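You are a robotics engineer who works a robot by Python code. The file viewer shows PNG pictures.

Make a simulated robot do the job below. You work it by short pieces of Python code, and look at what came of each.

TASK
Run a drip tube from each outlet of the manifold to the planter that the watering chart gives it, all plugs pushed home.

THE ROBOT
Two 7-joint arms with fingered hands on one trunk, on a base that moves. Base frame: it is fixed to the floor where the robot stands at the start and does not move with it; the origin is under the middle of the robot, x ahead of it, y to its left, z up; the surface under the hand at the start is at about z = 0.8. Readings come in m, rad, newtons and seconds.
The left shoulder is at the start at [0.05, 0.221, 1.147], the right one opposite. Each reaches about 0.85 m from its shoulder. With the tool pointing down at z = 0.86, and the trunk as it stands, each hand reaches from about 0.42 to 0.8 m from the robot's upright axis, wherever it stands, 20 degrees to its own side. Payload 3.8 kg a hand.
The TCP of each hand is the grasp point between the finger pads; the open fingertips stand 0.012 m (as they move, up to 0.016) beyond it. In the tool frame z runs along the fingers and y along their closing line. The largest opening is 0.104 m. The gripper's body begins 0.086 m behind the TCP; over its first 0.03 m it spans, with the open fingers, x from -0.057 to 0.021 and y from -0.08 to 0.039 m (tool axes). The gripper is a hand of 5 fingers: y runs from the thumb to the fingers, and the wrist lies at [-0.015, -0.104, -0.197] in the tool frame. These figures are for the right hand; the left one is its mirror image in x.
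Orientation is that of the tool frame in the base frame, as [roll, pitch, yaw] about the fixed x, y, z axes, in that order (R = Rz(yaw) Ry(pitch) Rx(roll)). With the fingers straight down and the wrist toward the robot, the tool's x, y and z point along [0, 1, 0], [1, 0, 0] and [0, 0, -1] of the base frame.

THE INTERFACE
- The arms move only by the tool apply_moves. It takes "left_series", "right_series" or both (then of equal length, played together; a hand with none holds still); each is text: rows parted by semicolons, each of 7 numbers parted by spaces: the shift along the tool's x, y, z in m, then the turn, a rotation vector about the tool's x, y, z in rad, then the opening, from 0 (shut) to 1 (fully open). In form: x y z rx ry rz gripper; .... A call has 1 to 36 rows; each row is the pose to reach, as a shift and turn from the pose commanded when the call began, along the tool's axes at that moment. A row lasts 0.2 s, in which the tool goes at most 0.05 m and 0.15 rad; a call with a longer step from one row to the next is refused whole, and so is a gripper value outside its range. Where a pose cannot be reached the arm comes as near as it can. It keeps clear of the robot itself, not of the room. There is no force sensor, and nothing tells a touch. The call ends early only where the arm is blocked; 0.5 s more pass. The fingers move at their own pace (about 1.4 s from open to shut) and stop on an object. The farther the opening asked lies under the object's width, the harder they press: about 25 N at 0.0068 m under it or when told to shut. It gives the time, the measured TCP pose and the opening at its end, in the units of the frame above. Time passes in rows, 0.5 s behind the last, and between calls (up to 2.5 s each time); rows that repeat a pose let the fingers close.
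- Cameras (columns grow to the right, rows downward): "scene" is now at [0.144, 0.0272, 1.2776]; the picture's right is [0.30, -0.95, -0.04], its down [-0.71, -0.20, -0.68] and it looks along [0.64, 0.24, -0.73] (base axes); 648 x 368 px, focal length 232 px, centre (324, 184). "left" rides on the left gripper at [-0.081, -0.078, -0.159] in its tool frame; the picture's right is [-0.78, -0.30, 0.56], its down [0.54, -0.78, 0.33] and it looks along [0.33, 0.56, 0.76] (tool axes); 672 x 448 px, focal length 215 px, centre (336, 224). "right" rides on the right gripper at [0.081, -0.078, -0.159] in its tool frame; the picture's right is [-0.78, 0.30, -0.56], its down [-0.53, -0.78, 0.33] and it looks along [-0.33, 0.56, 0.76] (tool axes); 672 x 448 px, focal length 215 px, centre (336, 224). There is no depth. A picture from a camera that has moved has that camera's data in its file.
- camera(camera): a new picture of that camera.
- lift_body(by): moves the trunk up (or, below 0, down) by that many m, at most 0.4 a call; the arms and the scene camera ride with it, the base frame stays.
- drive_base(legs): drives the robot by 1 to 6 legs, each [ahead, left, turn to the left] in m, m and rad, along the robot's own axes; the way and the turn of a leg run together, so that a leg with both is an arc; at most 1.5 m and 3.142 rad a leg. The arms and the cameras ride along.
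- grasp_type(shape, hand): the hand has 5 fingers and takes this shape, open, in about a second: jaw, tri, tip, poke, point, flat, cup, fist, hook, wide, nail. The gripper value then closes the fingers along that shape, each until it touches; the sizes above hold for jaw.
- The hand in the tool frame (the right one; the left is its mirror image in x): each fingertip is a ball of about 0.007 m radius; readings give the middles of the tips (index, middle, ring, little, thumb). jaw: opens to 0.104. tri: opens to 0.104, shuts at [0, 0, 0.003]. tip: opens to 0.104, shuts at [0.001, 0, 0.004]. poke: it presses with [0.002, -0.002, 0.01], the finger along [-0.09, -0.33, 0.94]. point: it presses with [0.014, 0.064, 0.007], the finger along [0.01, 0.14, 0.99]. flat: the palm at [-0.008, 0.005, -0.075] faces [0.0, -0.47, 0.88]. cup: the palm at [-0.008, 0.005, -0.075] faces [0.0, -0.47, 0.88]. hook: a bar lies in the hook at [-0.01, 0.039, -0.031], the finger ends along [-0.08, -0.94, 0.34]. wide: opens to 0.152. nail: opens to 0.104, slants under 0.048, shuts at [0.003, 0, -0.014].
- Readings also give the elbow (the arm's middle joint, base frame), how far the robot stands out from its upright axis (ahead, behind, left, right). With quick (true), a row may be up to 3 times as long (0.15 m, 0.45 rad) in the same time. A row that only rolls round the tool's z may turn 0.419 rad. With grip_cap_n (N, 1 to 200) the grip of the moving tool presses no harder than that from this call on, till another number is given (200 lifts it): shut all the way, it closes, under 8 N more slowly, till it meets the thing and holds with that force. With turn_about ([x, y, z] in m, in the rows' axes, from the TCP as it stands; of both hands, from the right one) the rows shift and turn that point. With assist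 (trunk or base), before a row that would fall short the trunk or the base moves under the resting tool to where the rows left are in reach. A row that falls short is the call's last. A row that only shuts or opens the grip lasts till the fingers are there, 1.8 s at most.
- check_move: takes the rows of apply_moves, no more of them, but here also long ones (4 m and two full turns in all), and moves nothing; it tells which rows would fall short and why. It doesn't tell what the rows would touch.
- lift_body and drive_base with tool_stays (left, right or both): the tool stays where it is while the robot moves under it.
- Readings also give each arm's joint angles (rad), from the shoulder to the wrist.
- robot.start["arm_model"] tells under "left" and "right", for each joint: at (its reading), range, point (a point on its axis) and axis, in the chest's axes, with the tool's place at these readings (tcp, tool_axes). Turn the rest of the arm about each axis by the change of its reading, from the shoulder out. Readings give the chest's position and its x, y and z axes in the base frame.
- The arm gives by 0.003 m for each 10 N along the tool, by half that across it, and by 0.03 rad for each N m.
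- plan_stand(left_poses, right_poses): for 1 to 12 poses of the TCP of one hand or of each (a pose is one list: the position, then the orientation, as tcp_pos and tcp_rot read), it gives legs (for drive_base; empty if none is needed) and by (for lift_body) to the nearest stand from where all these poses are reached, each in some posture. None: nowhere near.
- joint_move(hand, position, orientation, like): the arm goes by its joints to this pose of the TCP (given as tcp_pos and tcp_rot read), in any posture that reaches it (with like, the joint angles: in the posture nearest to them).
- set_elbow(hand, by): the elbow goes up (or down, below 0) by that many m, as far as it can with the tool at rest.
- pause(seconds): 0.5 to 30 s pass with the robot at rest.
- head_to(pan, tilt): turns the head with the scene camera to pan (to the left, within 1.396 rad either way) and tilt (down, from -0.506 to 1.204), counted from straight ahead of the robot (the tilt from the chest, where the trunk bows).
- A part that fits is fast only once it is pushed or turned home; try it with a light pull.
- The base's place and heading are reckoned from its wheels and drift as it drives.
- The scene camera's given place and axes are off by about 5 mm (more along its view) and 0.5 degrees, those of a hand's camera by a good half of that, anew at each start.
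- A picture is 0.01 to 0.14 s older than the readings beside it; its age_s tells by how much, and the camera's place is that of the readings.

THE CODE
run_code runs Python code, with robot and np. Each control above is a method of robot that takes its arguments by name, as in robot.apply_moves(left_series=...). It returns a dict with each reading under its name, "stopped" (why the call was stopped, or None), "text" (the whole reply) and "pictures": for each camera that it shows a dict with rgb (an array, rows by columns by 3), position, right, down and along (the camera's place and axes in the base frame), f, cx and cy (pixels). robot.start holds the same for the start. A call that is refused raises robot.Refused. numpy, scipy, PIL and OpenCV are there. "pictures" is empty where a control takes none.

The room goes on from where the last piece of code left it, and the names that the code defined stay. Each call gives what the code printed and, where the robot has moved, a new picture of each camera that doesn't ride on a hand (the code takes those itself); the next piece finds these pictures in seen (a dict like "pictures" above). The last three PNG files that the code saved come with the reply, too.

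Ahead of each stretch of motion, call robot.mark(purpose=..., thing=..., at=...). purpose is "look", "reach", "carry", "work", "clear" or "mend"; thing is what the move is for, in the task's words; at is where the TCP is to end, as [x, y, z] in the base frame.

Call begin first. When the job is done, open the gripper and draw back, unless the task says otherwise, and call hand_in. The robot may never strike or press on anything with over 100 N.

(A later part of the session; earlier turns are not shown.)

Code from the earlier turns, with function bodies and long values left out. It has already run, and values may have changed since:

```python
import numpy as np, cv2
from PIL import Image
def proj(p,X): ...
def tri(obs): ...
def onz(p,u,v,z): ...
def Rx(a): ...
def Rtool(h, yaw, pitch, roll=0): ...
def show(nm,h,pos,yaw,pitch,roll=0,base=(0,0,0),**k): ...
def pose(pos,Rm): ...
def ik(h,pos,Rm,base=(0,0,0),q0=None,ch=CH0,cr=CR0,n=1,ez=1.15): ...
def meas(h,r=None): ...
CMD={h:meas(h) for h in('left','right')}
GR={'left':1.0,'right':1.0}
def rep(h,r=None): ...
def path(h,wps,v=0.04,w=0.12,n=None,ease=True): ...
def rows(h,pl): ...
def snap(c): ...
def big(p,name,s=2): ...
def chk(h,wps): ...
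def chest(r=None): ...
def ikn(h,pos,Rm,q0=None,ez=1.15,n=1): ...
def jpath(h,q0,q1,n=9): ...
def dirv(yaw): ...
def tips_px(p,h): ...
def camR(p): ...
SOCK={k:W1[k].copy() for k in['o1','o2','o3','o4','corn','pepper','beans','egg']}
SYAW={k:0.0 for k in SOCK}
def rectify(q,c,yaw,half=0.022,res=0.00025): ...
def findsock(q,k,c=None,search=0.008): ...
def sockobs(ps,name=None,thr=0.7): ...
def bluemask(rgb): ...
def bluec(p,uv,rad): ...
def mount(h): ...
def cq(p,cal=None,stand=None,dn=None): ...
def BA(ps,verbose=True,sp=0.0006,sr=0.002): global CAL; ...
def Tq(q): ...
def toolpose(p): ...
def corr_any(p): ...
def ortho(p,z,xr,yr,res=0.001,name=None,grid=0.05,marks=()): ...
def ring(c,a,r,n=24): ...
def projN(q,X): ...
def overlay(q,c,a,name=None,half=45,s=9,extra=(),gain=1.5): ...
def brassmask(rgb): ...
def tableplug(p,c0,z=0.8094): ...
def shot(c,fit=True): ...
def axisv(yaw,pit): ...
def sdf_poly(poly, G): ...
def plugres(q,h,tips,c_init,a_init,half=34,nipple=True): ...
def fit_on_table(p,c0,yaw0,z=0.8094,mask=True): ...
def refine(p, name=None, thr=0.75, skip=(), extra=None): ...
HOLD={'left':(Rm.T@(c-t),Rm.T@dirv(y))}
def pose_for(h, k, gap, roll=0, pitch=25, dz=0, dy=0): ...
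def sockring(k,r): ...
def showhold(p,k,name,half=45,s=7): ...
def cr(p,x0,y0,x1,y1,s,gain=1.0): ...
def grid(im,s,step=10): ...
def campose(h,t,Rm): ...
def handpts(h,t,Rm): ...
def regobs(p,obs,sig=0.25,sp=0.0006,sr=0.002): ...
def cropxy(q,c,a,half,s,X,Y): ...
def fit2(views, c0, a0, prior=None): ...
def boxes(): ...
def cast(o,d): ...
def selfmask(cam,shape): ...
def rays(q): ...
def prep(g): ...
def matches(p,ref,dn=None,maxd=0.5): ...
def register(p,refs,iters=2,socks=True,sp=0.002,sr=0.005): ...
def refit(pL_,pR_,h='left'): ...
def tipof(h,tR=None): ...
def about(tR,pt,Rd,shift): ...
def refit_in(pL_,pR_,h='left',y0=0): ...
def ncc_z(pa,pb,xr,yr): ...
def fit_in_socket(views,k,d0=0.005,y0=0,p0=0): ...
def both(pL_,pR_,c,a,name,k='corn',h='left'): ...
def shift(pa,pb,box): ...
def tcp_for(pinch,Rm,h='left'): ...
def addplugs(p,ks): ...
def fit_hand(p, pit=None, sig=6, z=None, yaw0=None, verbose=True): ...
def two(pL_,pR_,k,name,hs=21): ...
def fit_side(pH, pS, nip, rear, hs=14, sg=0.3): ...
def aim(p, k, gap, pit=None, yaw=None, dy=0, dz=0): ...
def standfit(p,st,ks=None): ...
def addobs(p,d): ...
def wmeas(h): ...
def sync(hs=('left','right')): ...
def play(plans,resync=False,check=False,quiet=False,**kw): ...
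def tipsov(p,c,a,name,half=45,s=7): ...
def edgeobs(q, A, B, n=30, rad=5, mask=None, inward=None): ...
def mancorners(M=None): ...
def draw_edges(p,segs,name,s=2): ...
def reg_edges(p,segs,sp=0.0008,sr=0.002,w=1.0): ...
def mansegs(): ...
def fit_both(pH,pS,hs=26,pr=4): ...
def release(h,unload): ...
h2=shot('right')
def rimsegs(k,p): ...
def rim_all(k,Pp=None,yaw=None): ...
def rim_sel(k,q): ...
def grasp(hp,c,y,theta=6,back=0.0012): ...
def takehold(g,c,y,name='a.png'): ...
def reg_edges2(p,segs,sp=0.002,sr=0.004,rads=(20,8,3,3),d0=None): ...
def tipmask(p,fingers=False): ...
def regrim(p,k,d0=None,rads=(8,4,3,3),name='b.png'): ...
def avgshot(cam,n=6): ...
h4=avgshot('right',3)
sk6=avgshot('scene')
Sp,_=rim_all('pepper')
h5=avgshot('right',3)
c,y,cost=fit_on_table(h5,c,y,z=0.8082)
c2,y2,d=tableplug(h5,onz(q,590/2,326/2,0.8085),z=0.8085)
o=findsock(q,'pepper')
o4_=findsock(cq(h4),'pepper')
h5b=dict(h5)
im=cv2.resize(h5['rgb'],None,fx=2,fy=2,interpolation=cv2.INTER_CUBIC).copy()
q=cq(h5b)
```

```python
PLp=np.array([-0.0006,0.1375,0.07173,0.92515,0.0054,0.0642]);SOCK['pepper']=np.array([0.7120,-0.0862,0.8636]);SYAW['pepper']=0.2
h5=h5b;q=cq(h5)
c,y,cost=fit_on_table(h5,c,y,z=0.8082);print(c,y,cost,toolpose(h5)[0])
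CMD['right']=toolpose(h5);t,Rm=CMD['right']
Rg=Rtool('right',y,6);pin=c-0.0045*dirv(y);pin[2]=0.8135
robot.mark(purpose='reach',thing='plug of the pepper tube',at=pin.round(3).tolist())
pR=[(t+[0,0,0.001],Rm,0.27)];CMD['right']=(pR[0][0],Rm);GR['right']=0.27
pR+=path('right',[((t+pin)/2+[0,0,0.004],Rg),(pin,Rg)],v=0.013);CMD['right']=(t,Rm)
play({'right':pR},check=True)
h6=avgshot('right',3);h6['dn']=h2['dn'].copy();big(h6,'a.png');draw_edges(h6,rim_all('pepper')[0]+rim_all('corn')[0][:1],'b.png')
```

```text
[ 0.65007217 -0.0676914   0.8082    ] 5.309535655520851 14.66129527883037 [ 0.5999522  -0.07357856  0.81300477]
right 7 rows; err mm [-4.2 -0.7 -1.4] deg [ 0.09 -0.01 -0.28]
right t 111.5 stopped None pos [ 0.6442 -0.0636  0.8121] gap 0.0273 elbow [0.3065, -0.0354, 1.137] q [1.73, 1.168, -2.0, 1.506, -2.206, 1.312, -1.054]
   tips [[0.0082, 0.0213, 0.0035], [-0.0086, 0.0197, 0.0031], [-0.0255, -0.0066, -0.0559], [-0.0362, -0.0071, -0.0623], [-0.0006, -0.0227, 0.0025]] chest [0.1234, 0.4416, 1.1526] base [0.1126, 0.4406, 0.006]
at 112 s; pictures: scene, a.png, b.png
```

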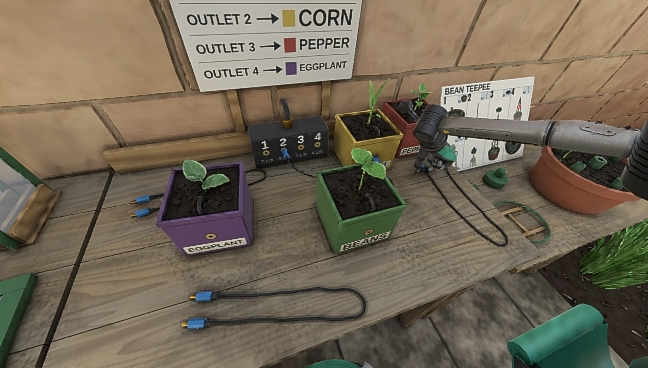

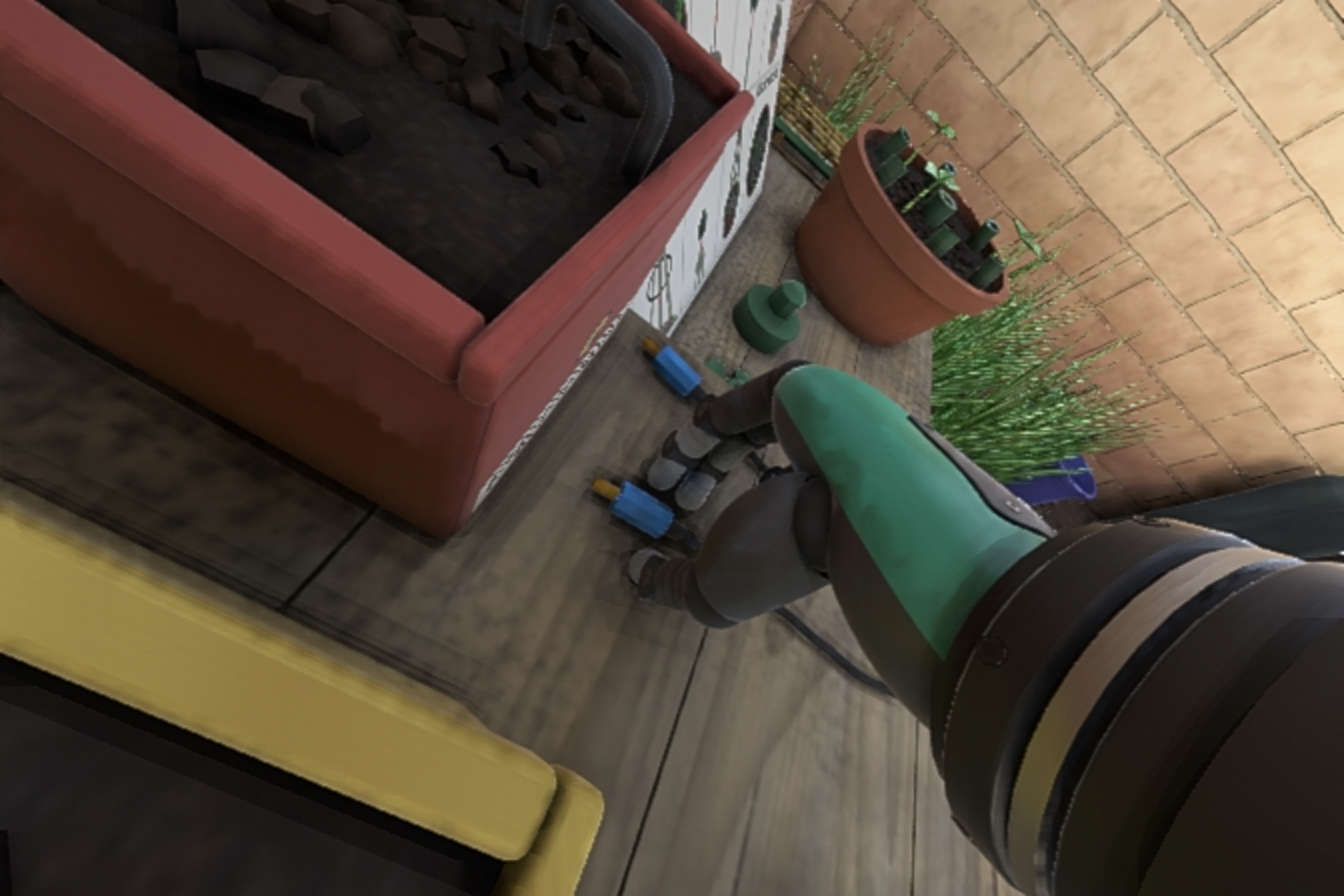

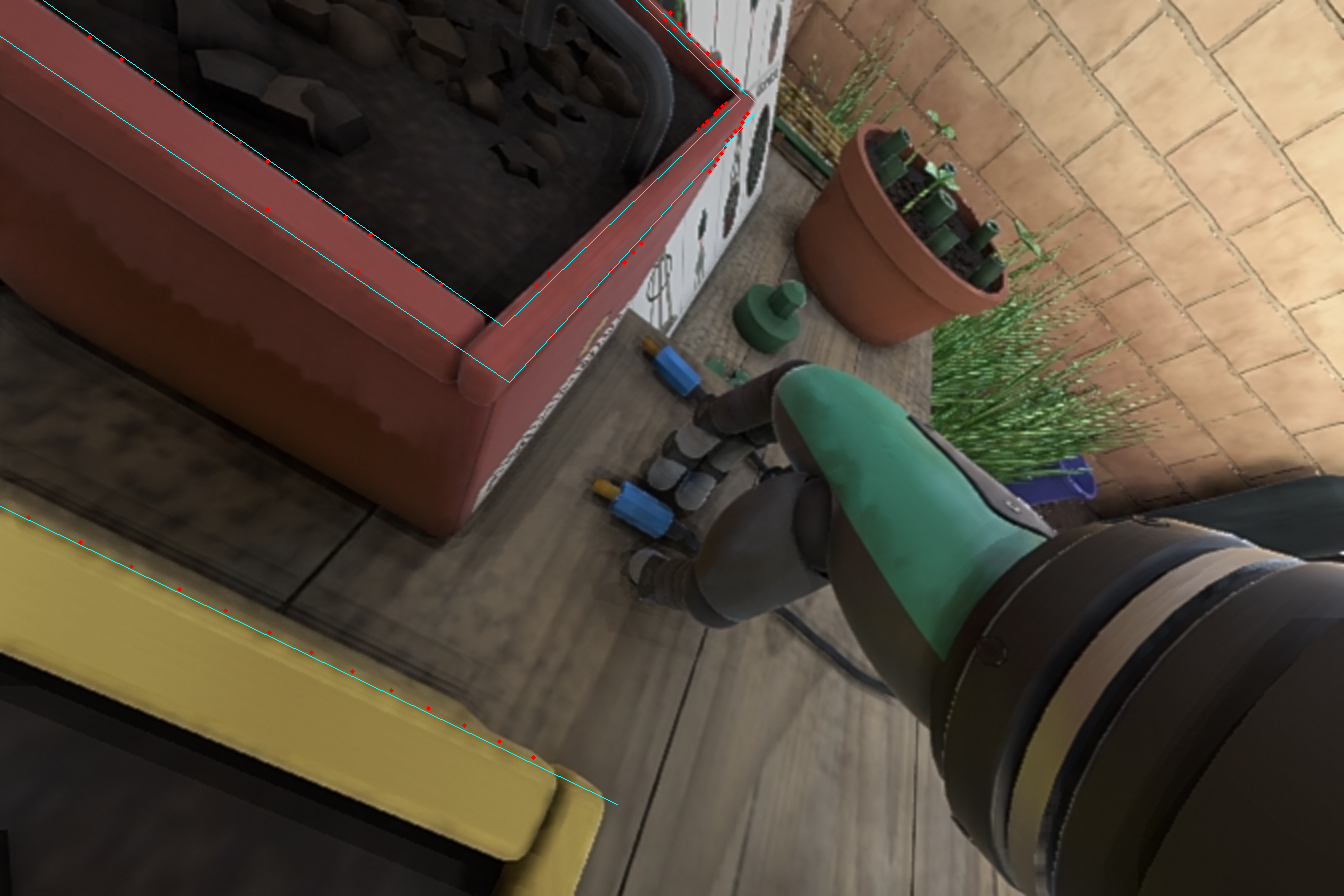

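```python
Sp,_=rim_all('pepper')
reg_edges2(h6,[Sp[0],Sp[6],Sp[7]],rads=(6,3,3),d0=h2['dn'].copy(),sp=0.0015,sr=0.002)
def pregrasp(p,c,y,name='a.png'):
    c,y,cost=fit_on_table(p,c,y,z=0.8082);t,Rm=toolpose(p);tp=np.array(p['st']['right_fingertips'])
    print('tcp',t.round(4),'read',p['st']['right_tcp_pos'],'plug',c.round(4),round(y,1),round(cost,1),'rel (fwd,left)',((c-t)@dirv(y)*1000).round(1),((c-t)@dirv(y+90)*1000).round(1),'tool yaw',np.degrees(np.arctan2(Rm[1,0],Rm[0,0])).round(1),'tips z',[(t+Rm@tp[i])[2].round(4) for i in (0,1,4)])
    tipsov(p,c,dirv(y),name);return c,y
c,y=pregrasp(h6,c,y)
```

```text
6 edges 94 med 0.08 dn [ 0.7  0.4  0.6 -1.2  0.4  1. ]
3 edges 99 med 0.08 dn [ 0.8  0.5  0.6 -0.7  0.2  0.8]
3 edges 99 med 0.07 dn [ 0.8  0.5  0.6 -0.7  0.2  0.8]
tcp [ 0.6425 -0.0681  0.8138] read [0.6442, -0.0636, 0.8121] plug [ 0.6529 -0.0691  0.8082] 2.8 16.6 rel (fwd,left) 10.4 -1.5 tool yaw 5.0 tips z [np.float64(0.8112), np.float64(0.8098), np.float64(0.8112)]
crop origin [269 205]
at 112 s; pictures: a.png
```

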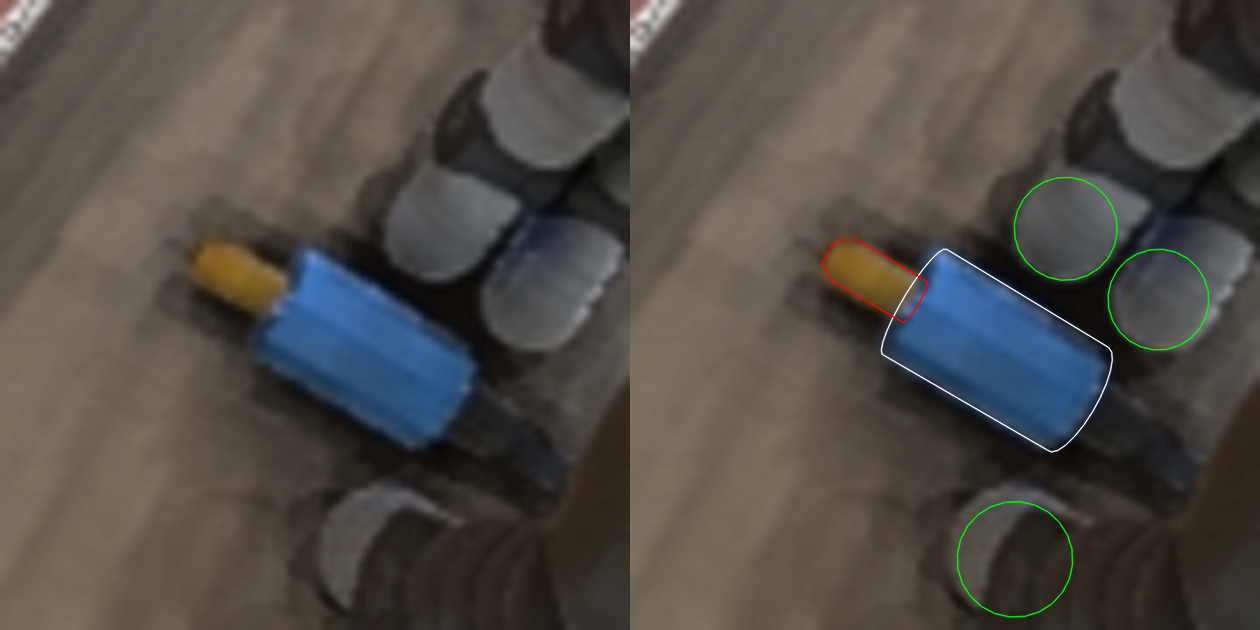

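```python
CMD['right']=toolpose(h6);Rg=Rtool('right',3.5,6)
pin=c-0.0042*dirv(y);pin[2]=0.8112
play({'right':[(pin+[-0.002,0,0.0022],Rg,0.25),(pin+[0,0,0.001],Rg,0.21),(pin,Rg,0.19),(pin,Rg,0.0)]})
g4=avgshot('right',3);reg_edges2(g4,[Sp[0],Sp[6],Sp[7]],rads=(8,3,3),d0=h6['dn'].copy(),sp=0.0015,sr=0.002);draw_edges(g4,Sp,'b.png')
c,y=pregrasp(g4,c,y)
```

```text
right 4 rows; err mm [-0.1 -3.  -0.9] deg [ 0.04 -0.13  0.04]
right t 112.9 stopped None pos [ 0.6514 -0.0671  0.8103] gap 0.0158 elbow [0.3142, -0.0285, 1.1351] q [1.716, 1.133, -1.993, 1.456, -2.19, 1.311, -1.047]
   tips [[0.0092, 0.0135, 0.003], [-0.0093, 0.0135, 0.0019], [-0.0248, -0.0063, -0.0628], [-0.0364, -0.0071, -0.0679], [-0.0004, -0.0089, 0.0009]] chest [0.1232, 0.4417, 1.1526] base [0.1126, 0.4406, 0.006]
8 edges 104 med 0.07 dn [ 0.7  0.9 -0.4 -0.1  0.3  0.4]
3 edges 106 med 0.08 dn [ 0.7  0.9 -0.4 -0.   0.3  0.3]
3 edges 106 med 0.08 dn [ 0.7  0.9 -0.4 -0.   0.3  0.3]
tcp [ 0.65   -0.0699  0.8118] read [0.6514, -0.0671, 0.8103] plug [ 0.6546 -0.0721  0.8082] 5.1 24.8 rel (fwd,left) 4.4 -2.6 tool yaw 3.6 tips z [np.float64(0.8098), np.float64(0.8089), np.float64(0.8108)]
crop origin [275 208]
at 113 s; pictures: scene, b.png, a.png
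```

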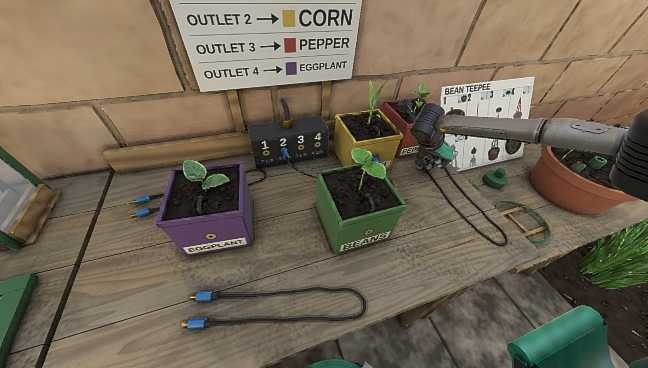

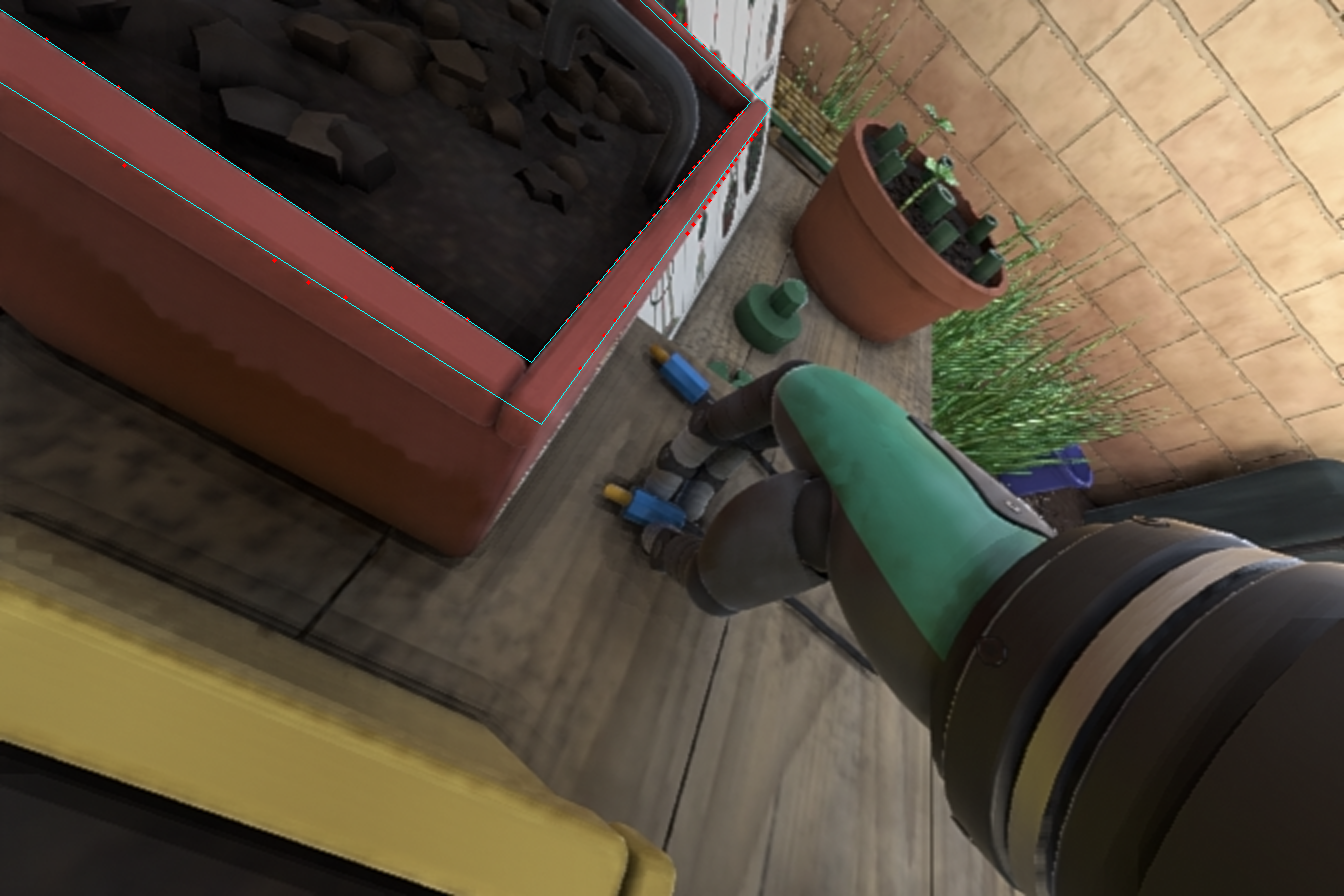

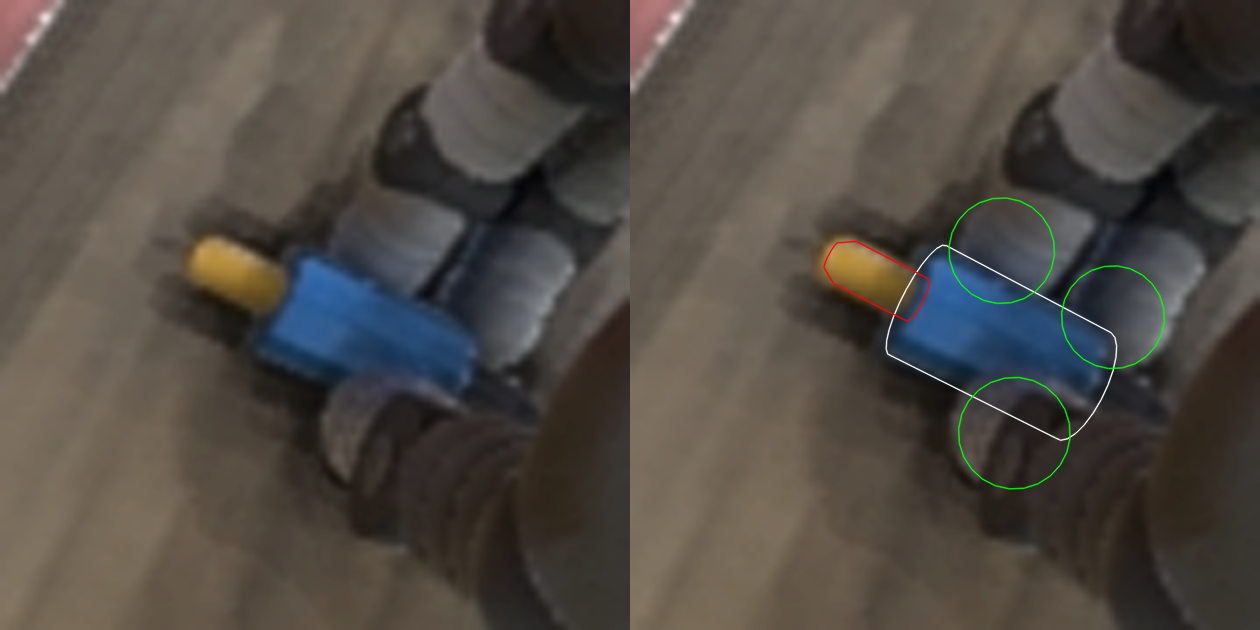

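```python
t,Rm=toolpose(g4);HOLD['right']=(Rm.T@(c-t)+[0,-0.001,0.0005],Rm.T@dirv(y));CMD['right']=(t-[0,0,0.0006],Rm);print(HOLD['right'])
tt,RR=pose_for('right','pepper',0.02,roll=20,pitch=6)
robot.mark(purpose='carry',thing='plug of the pepper tube to the pepper planter',at=tt.round(3).tolist())
pR=[(t+[0,0,0.002],Rm,0.0),(t+[0,0,0.006],Rm,0.0)];CM=CMD['right'];CMD['right']=pR[-1][:2]
pR+=path('right',[(t+[0,-0.001,0.02],Rm),(tt,RR)],v=0.022,w=0.09);CMD['right']=CM
play({'right':pR},check=True)
k1=avgshot('right',3);regrim(k1,'pepper',d0=g4['dn']);sk1=avgshot('scene');refine(sk1)
fit_hand(k1,sig=1);two(k1,sk1,'pepper','a.png',hs=14)
```

```text
(array([0.00405033, 0.00143782, 0.00452243]), array([ 0.99394697, -0.02631492,  0.10666273]))
right 9 rows; err mm [ 0.  -1.4 -3.3] deg [0.3  0.12 0.12]
right t 115.0 stopped None pos [ 0.6651 -0.0825  0.8647] gap 0.0092 elbow [0.3095, -0.0331, 1.1453] q [1.761, 1.166, -1.84, 1.211, -1.778, 1.321, -1.391]
   tips [[0.0099, 0.0122, 0.0048], [-0.0083, 0.0112, 0.005], [-0.0254, -0.0039, -0.0666], [-0.0369, -0.0058, -0.0709], [0.0006, -0.0104, 0.0014]] chest [0.1239, 0.4412, 1.1526] base [0.1126, 0.4406, 0.006]
8 edges 146 med 0.14 dn [ 0.3  0.7 -1.3 -0.4  1.9 -2.4]
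4 edges 146 med 0.17 dn [ 0.4  0.7 -1.3 -0.4  1.8 -2.5]
3 edges 146 med 0.16 dn [ 0.4  0.7 -1.3 -0.4  1.5 -2.3]
3 edges 146 med 0.16 dn [ 0.4  0.7 -1.3 -0.4  1.5 -2.3]
reg ['o1', 'o3', 'o4', 'pepper', 'beans', 'egg'] dn [-0.1 -0.1  0.1  0.3 -0.1 -1.3] res px [ 0.    0.11 -0.08  0.1  -0.06  0.05  0.03 -0.13 -0.   -0.03  0.05 -0.1 ]
hold [0.0044 0.0009 0.005 ] [ 0.99  -0.064  0.124] cost 26.1
tip rel socket mm: along -19.0 left 1.7 up -2.0 yaw 2.6 pitch -0.3
at 115 s; pictures: scene, b.png, a.png
```

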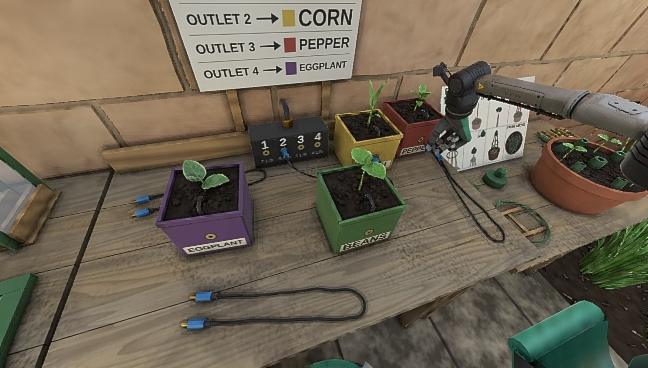

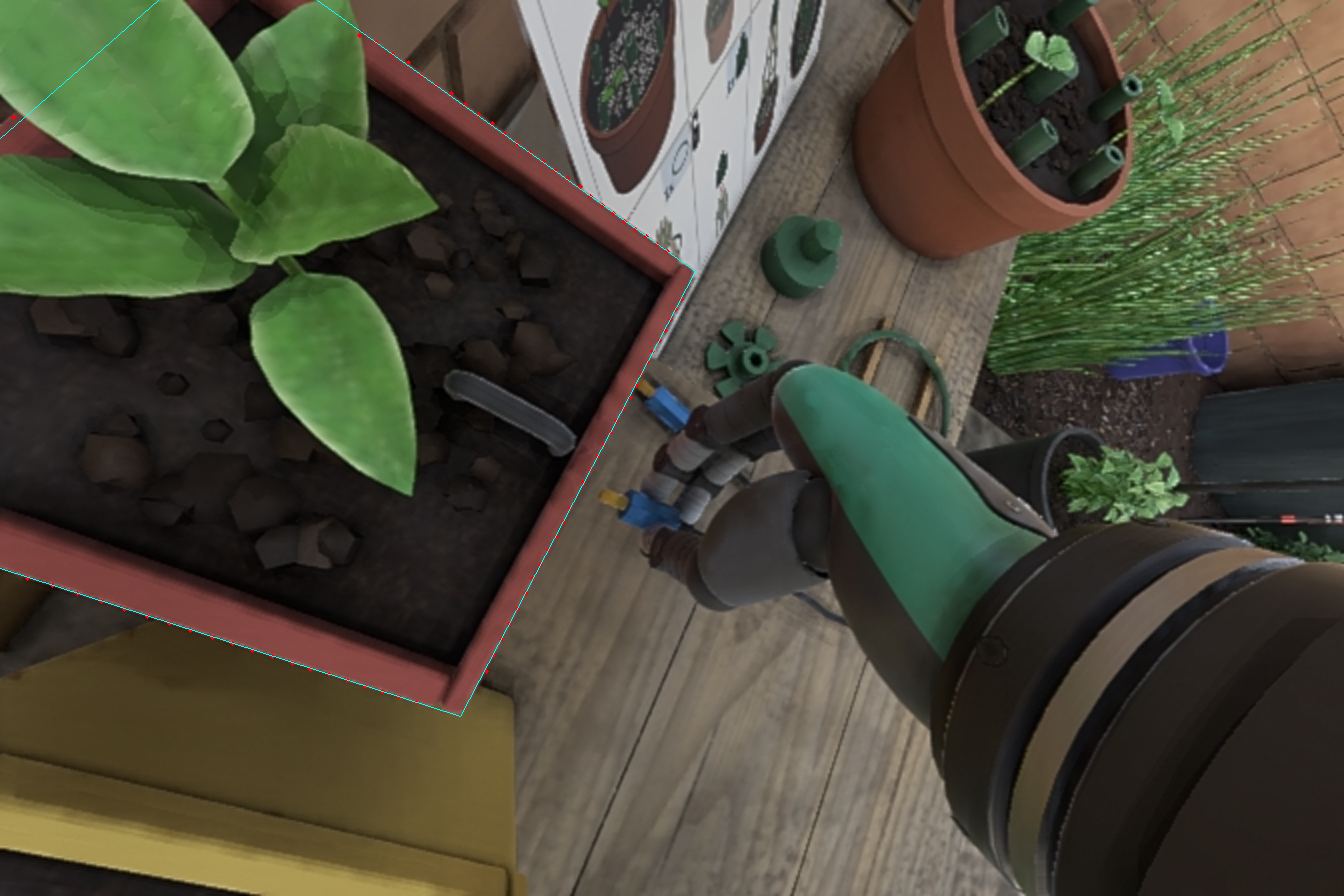

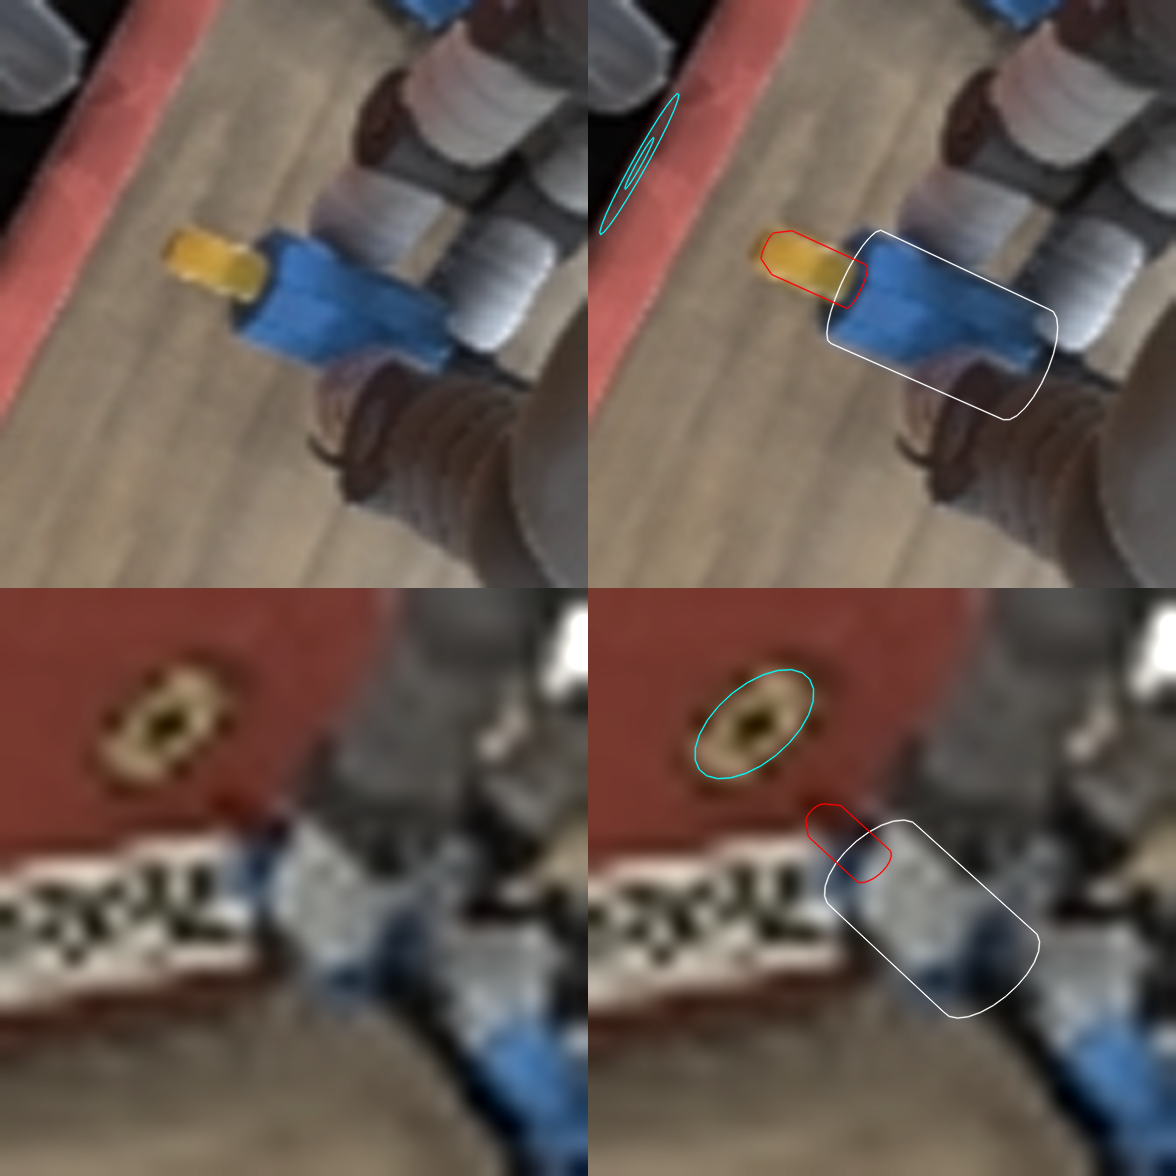

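```python
H0=HOLD['right'];fit_both(k1,sk1,hs=9,pr=2);showhold(k1,'pepper',None);H1=HOLD['right'];HOLD['right']=H0
CMD['right']=toolpose(k1)
tt,RR=aim(k1,'pepper',0.003,0.5,0.3)
robot.mark(purpose='work',thing='plug into the pepper planter socket',at=(tt+[0.016,0,0]).round(3).tolist())
play({'right':path('right',[(tt,RR)],v=0.006)},check=True)
k2=avgshot('right',3);regrim(k2,'pepper',d0=k1['dn']);sk2=avgshot('scene');sk2['dn']=sk1['dn'].copy();refine(sk2,skip=('pepper',))
two(k2,sk2,'pepper','a.png',hs=14)
```

```text
hold [0.0043 0.0011 0.0054] [ 0.989 -0.062  0.131] cost 29.6
tip rel socket mm: along -19.0 left 1.6 up -2.6 yaw 2.6 pitch -0.7
right 5 rows; err mm [-0.2 -2.  -1.1] deg [-0.04  0.37  0.09]
right t 116.6 stopped None pos [ 0.6814 -0.0837  0.8668] gap 0.0092 elbow [0.3248, -0.0249, 1.1442] q [1.749, 1.105, -1.829, 1.126, -1.766, 1.325, -1.377]
   tips [[0.0099, 0.0122, 0.0048], [-0.0083, 0.0112, 0.005], [-0.0254, -0.0039, -0.0666], [-0.0369, -0.0058, -0.0709], [0.0006, -0.0104, 0.0014]] chest [0.1239, 0.4413, 1.1526] base [0.1126, 0.4406, 0.006]
8 edges 161 med 0.39 dn [-1.3  1.5 -1.5  1.9 10.8 -3.1]
4 edges 158 med 0.34 dn [-1.4  1.2 -1.6  0.8 11.9 -4.7]
3 edges 156 med 0.34 dn [-1.4  1.2 -1.6  0.8 11.8 -4.6]
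3 edges 156 med 0.34 dn [-1.4  1.2 -1.6  0.8 11.8 -4.6]
reg ['o1', 'o3', 'o4', 'beans', 'egg'] dn [ 0.  -0.1  0.3  0.1 -0.3 -0.9] res px [ 0.01  0.11 -0.1   0.03 -0.09  0.02  0.03 -0.06  0.1  -0.09]
tip rel socket mm: along -4.5 left -0.6 up 0.5 yaw 0.4 pitch -0.5
at 117 s; pictures: scene, b.png, a.png
```

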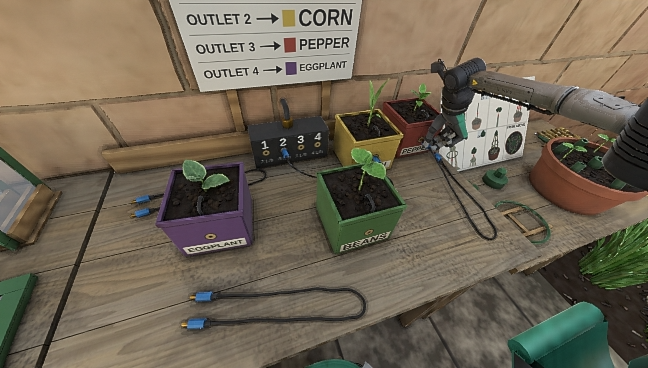

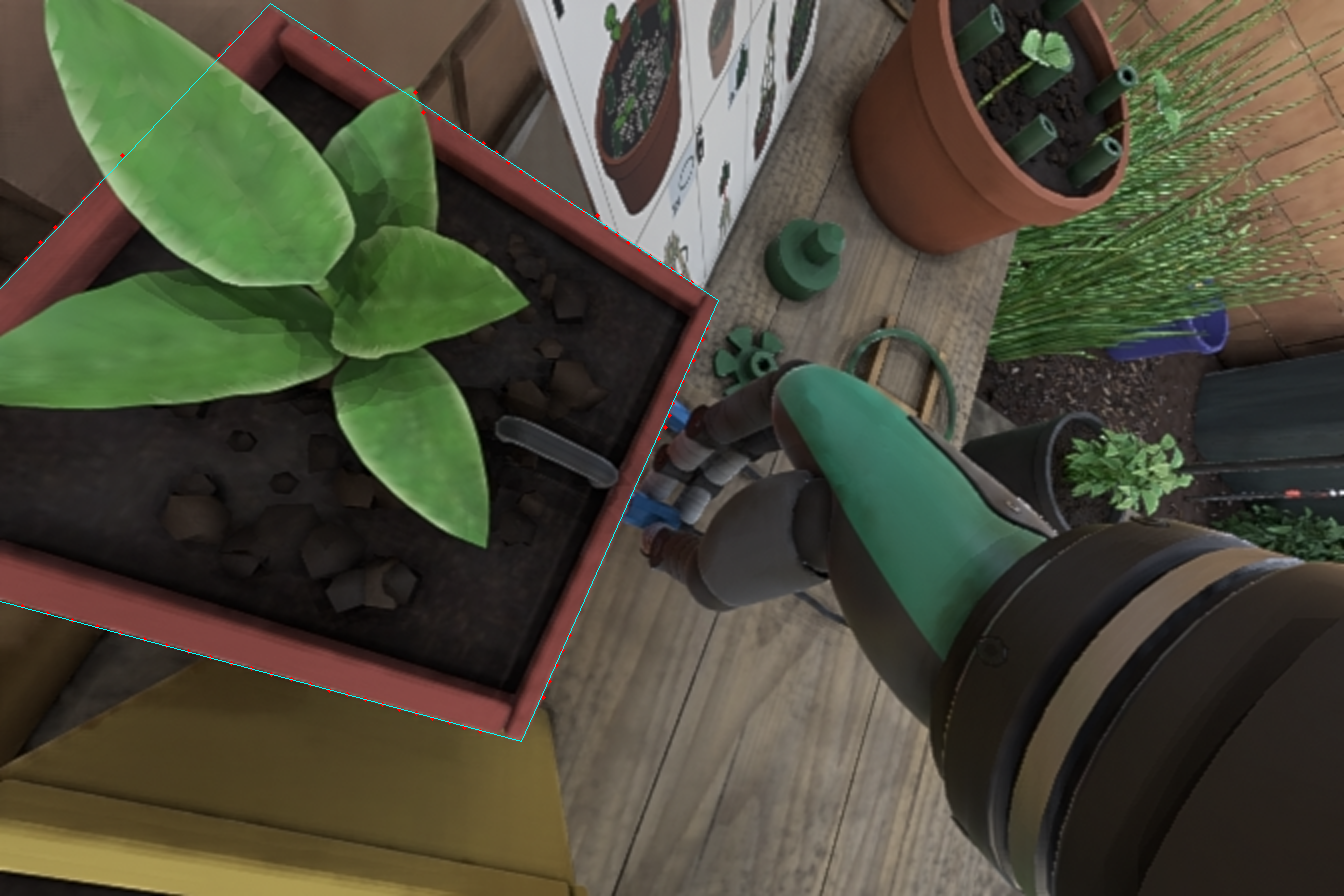

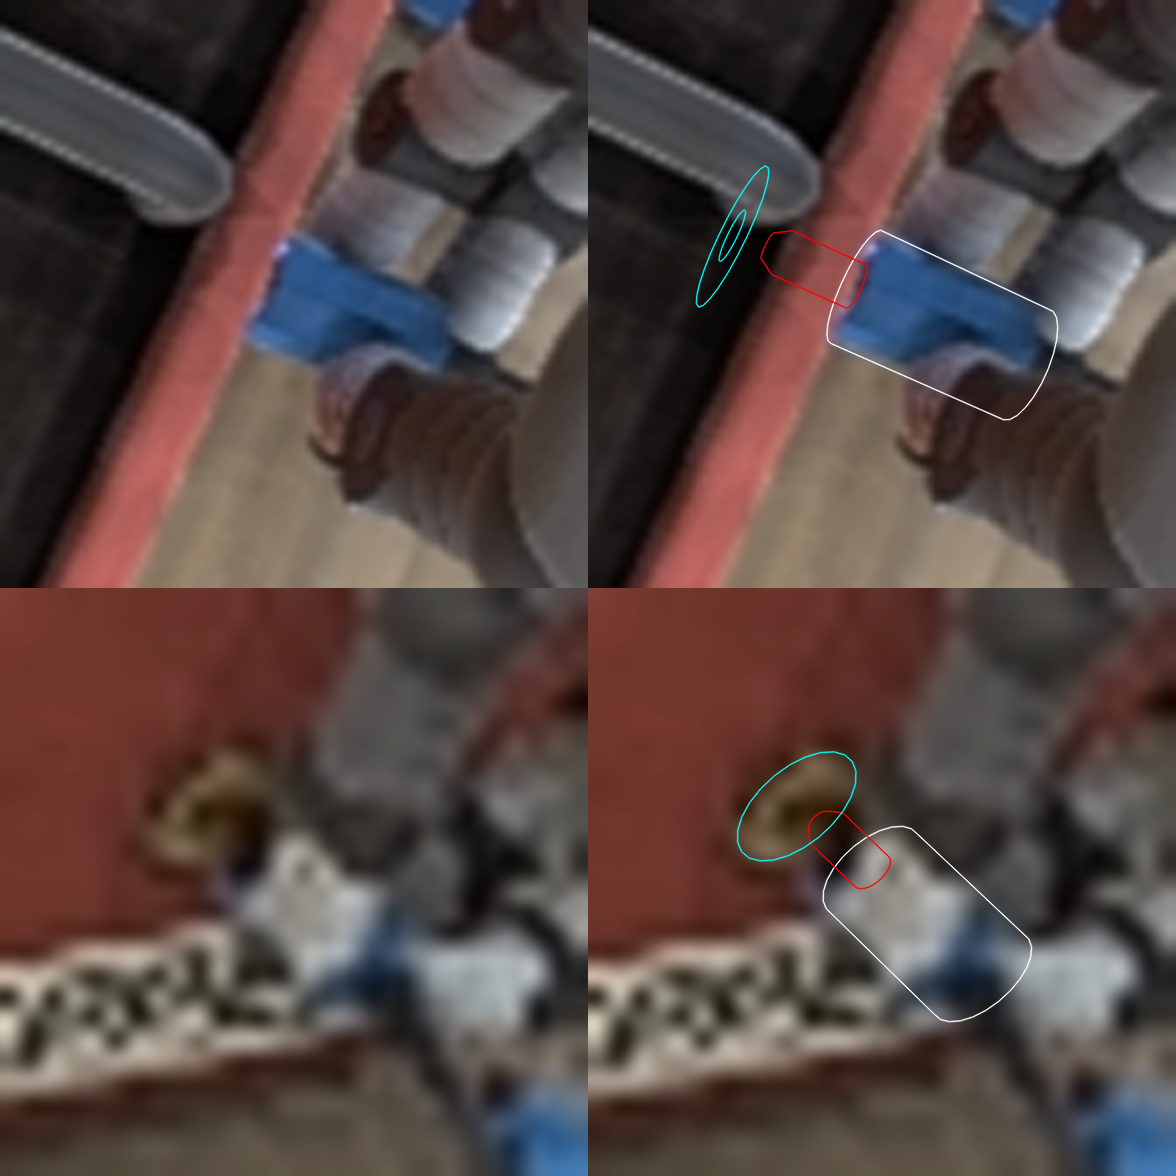

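```python
Sp,_=rim_all('pepper')
reg_edges2(k2,[Sp[0],Sp[2],Sp[3]],rads=(4,3,3),d0=k1['dn'].copy(),sp=0.0015,sr=0.002)
E=edgeobs(cq(k2),*Sp[1],rad=8,n=60);print(np.round([(onz(cq(k2),*e[2],PLp[3])-SOCK['pepper'])@dirv(SYAW['pepper']) for e in E],4))
reg_edges2(k1,[Sp[0],Sp[2],Sp[3]],rads=(4,3,3),d0=k1['dn'].copy(),sp=0.0015,sr=0.002)
showhold(k1,'pepper',None);two(k2,sk2,'pepper','a.png',hs=14)
```

```text
4 edges 135 med 0.16 dn [-0.1  1.  -1.2  0.5 -0.3 -1.9]
3 edges 135 med 0.17 dn [-0.1  1.  -1.2  0.5 -0.3 -1.9]
3 edges 135 med 0.17 dn [-0.1  1.  -1.2  0.5 -0.3 -1.9]
[0.1386 0.1386 0.1386 0.1386 0.1386 0.1368 0.1391 0.1389 0.1387 0.1387
 0.1387 0.1387 0.1386 0.1389 0.1391 0.1391 0.1391 0.1391 0.1391 0.1391
 0.1391 0.1391]
4 edges 146 med 0.16 dn [ 0.5  0.8 -1.2 -0.1  0.6 -1.8]
3 edges 146 med 0.15 dn [ 0.5  0.8 -1.2 -0.1  0.5 -1.7]
3 edges 146 med 0.15 dn [ 0.5  0.8 -1.2 -0.1  0.5 -1.7]
tip rel socket mm: along -18.9 left 1.7 up -2.1 yaw 2.5 pitch -0.2
tip rel socket mm: along -3.6 left -0.5 up 0.1 yaw 0.3 pitch 0.1
at 117 s; pictures: a.png
```

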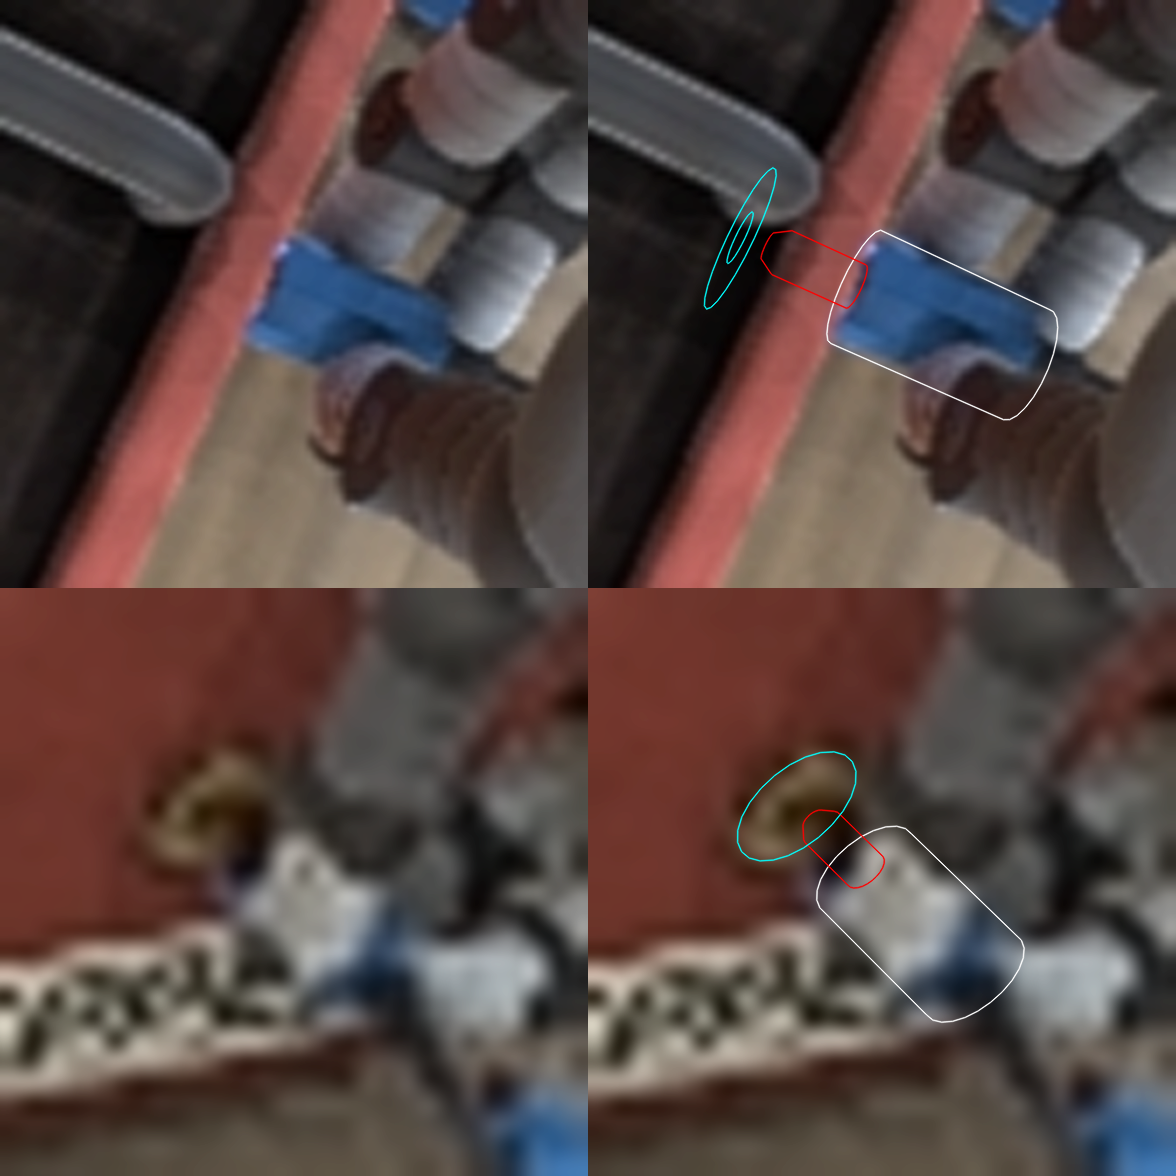

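```python
PLp[1]=0.1389
CMD['right']=toolpose(k2);t,Rm=CMD['right'];n=dirv(SYAW['pepper']);cor=np.array([0,0.0004,0.0003])
play({'right':[(t+cor+n*d,Rm,0.0) for d in (0.0015,0.0035,0.006,0.0085)]})
k3=avgshot('right',3);regrim(k3,'pepper',d0=k2['dn']);sk3=avgshot('scene');sk3['dn']=sk1['dn'].copy();refine(sk3,skip=('pepper',))
two(k3,sk3,'pepper','a.png',hs=14)
Image.fromarray(np.hstack([cr(a,305,230,355,280,12,1.6) for a in (k2,k3)])).save('c.png')
```

```text
right 4 rows; err mm [-4.8 -0.7 -2. ] deg [ 0.19  0.12 -0.01]
right t 118.5 stopped None pos [ 0.6847 -0.0824  0.8665] gap 0.0066 elbow [0.3319, -0.0234, 1.1477] q [1.742, 1.08, -1.826, 1.087, -1.758, 1.323, -1.389]
   tips [[0.0072, 0.0118, 0.0035], [-0.0054, 0.0122, 0.0042], [-0.0254, -0.0039, -0.0666], [-0.0369, -0.0058, -0.0709], [-0.0006, -0.0097, 0.0018]] chest [0.1245, 0.4408, 1.153] base [0.1126, 0.4406, 0.004]
8 edges 99 med 0.33 dn [  5.   -0.6  -0.3   2.4   1.3 -16.9]
4 edges 152 med 0.21 dn [  5.3   1.2   0.   12.1   2.2 -15.5]
3 edges 151 med 0.22 dn [  5.3   1.2   0.   12.2   2.4 -15.7]
3 edges 151 med 0.22 dn [  5.3   1.2   0.   12.2   2.4 -15.7]
reg ['o1', 'o3', 'o4', 'beans', 'egg'] dn [ 0.  -0.1  0.1  0.3 -0.1 -0.8] res px [-0.04  0.08 -0.06 -0.   -0.06 -0.01  0.05 -0.02  0.08 -0.06]
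tip rel socket mm: along -2.7 left -3.6 up -0.9 yaw 1.1 pitch 0.2
at 119 s; pictures: scene, b.png, a.png, c.png
```

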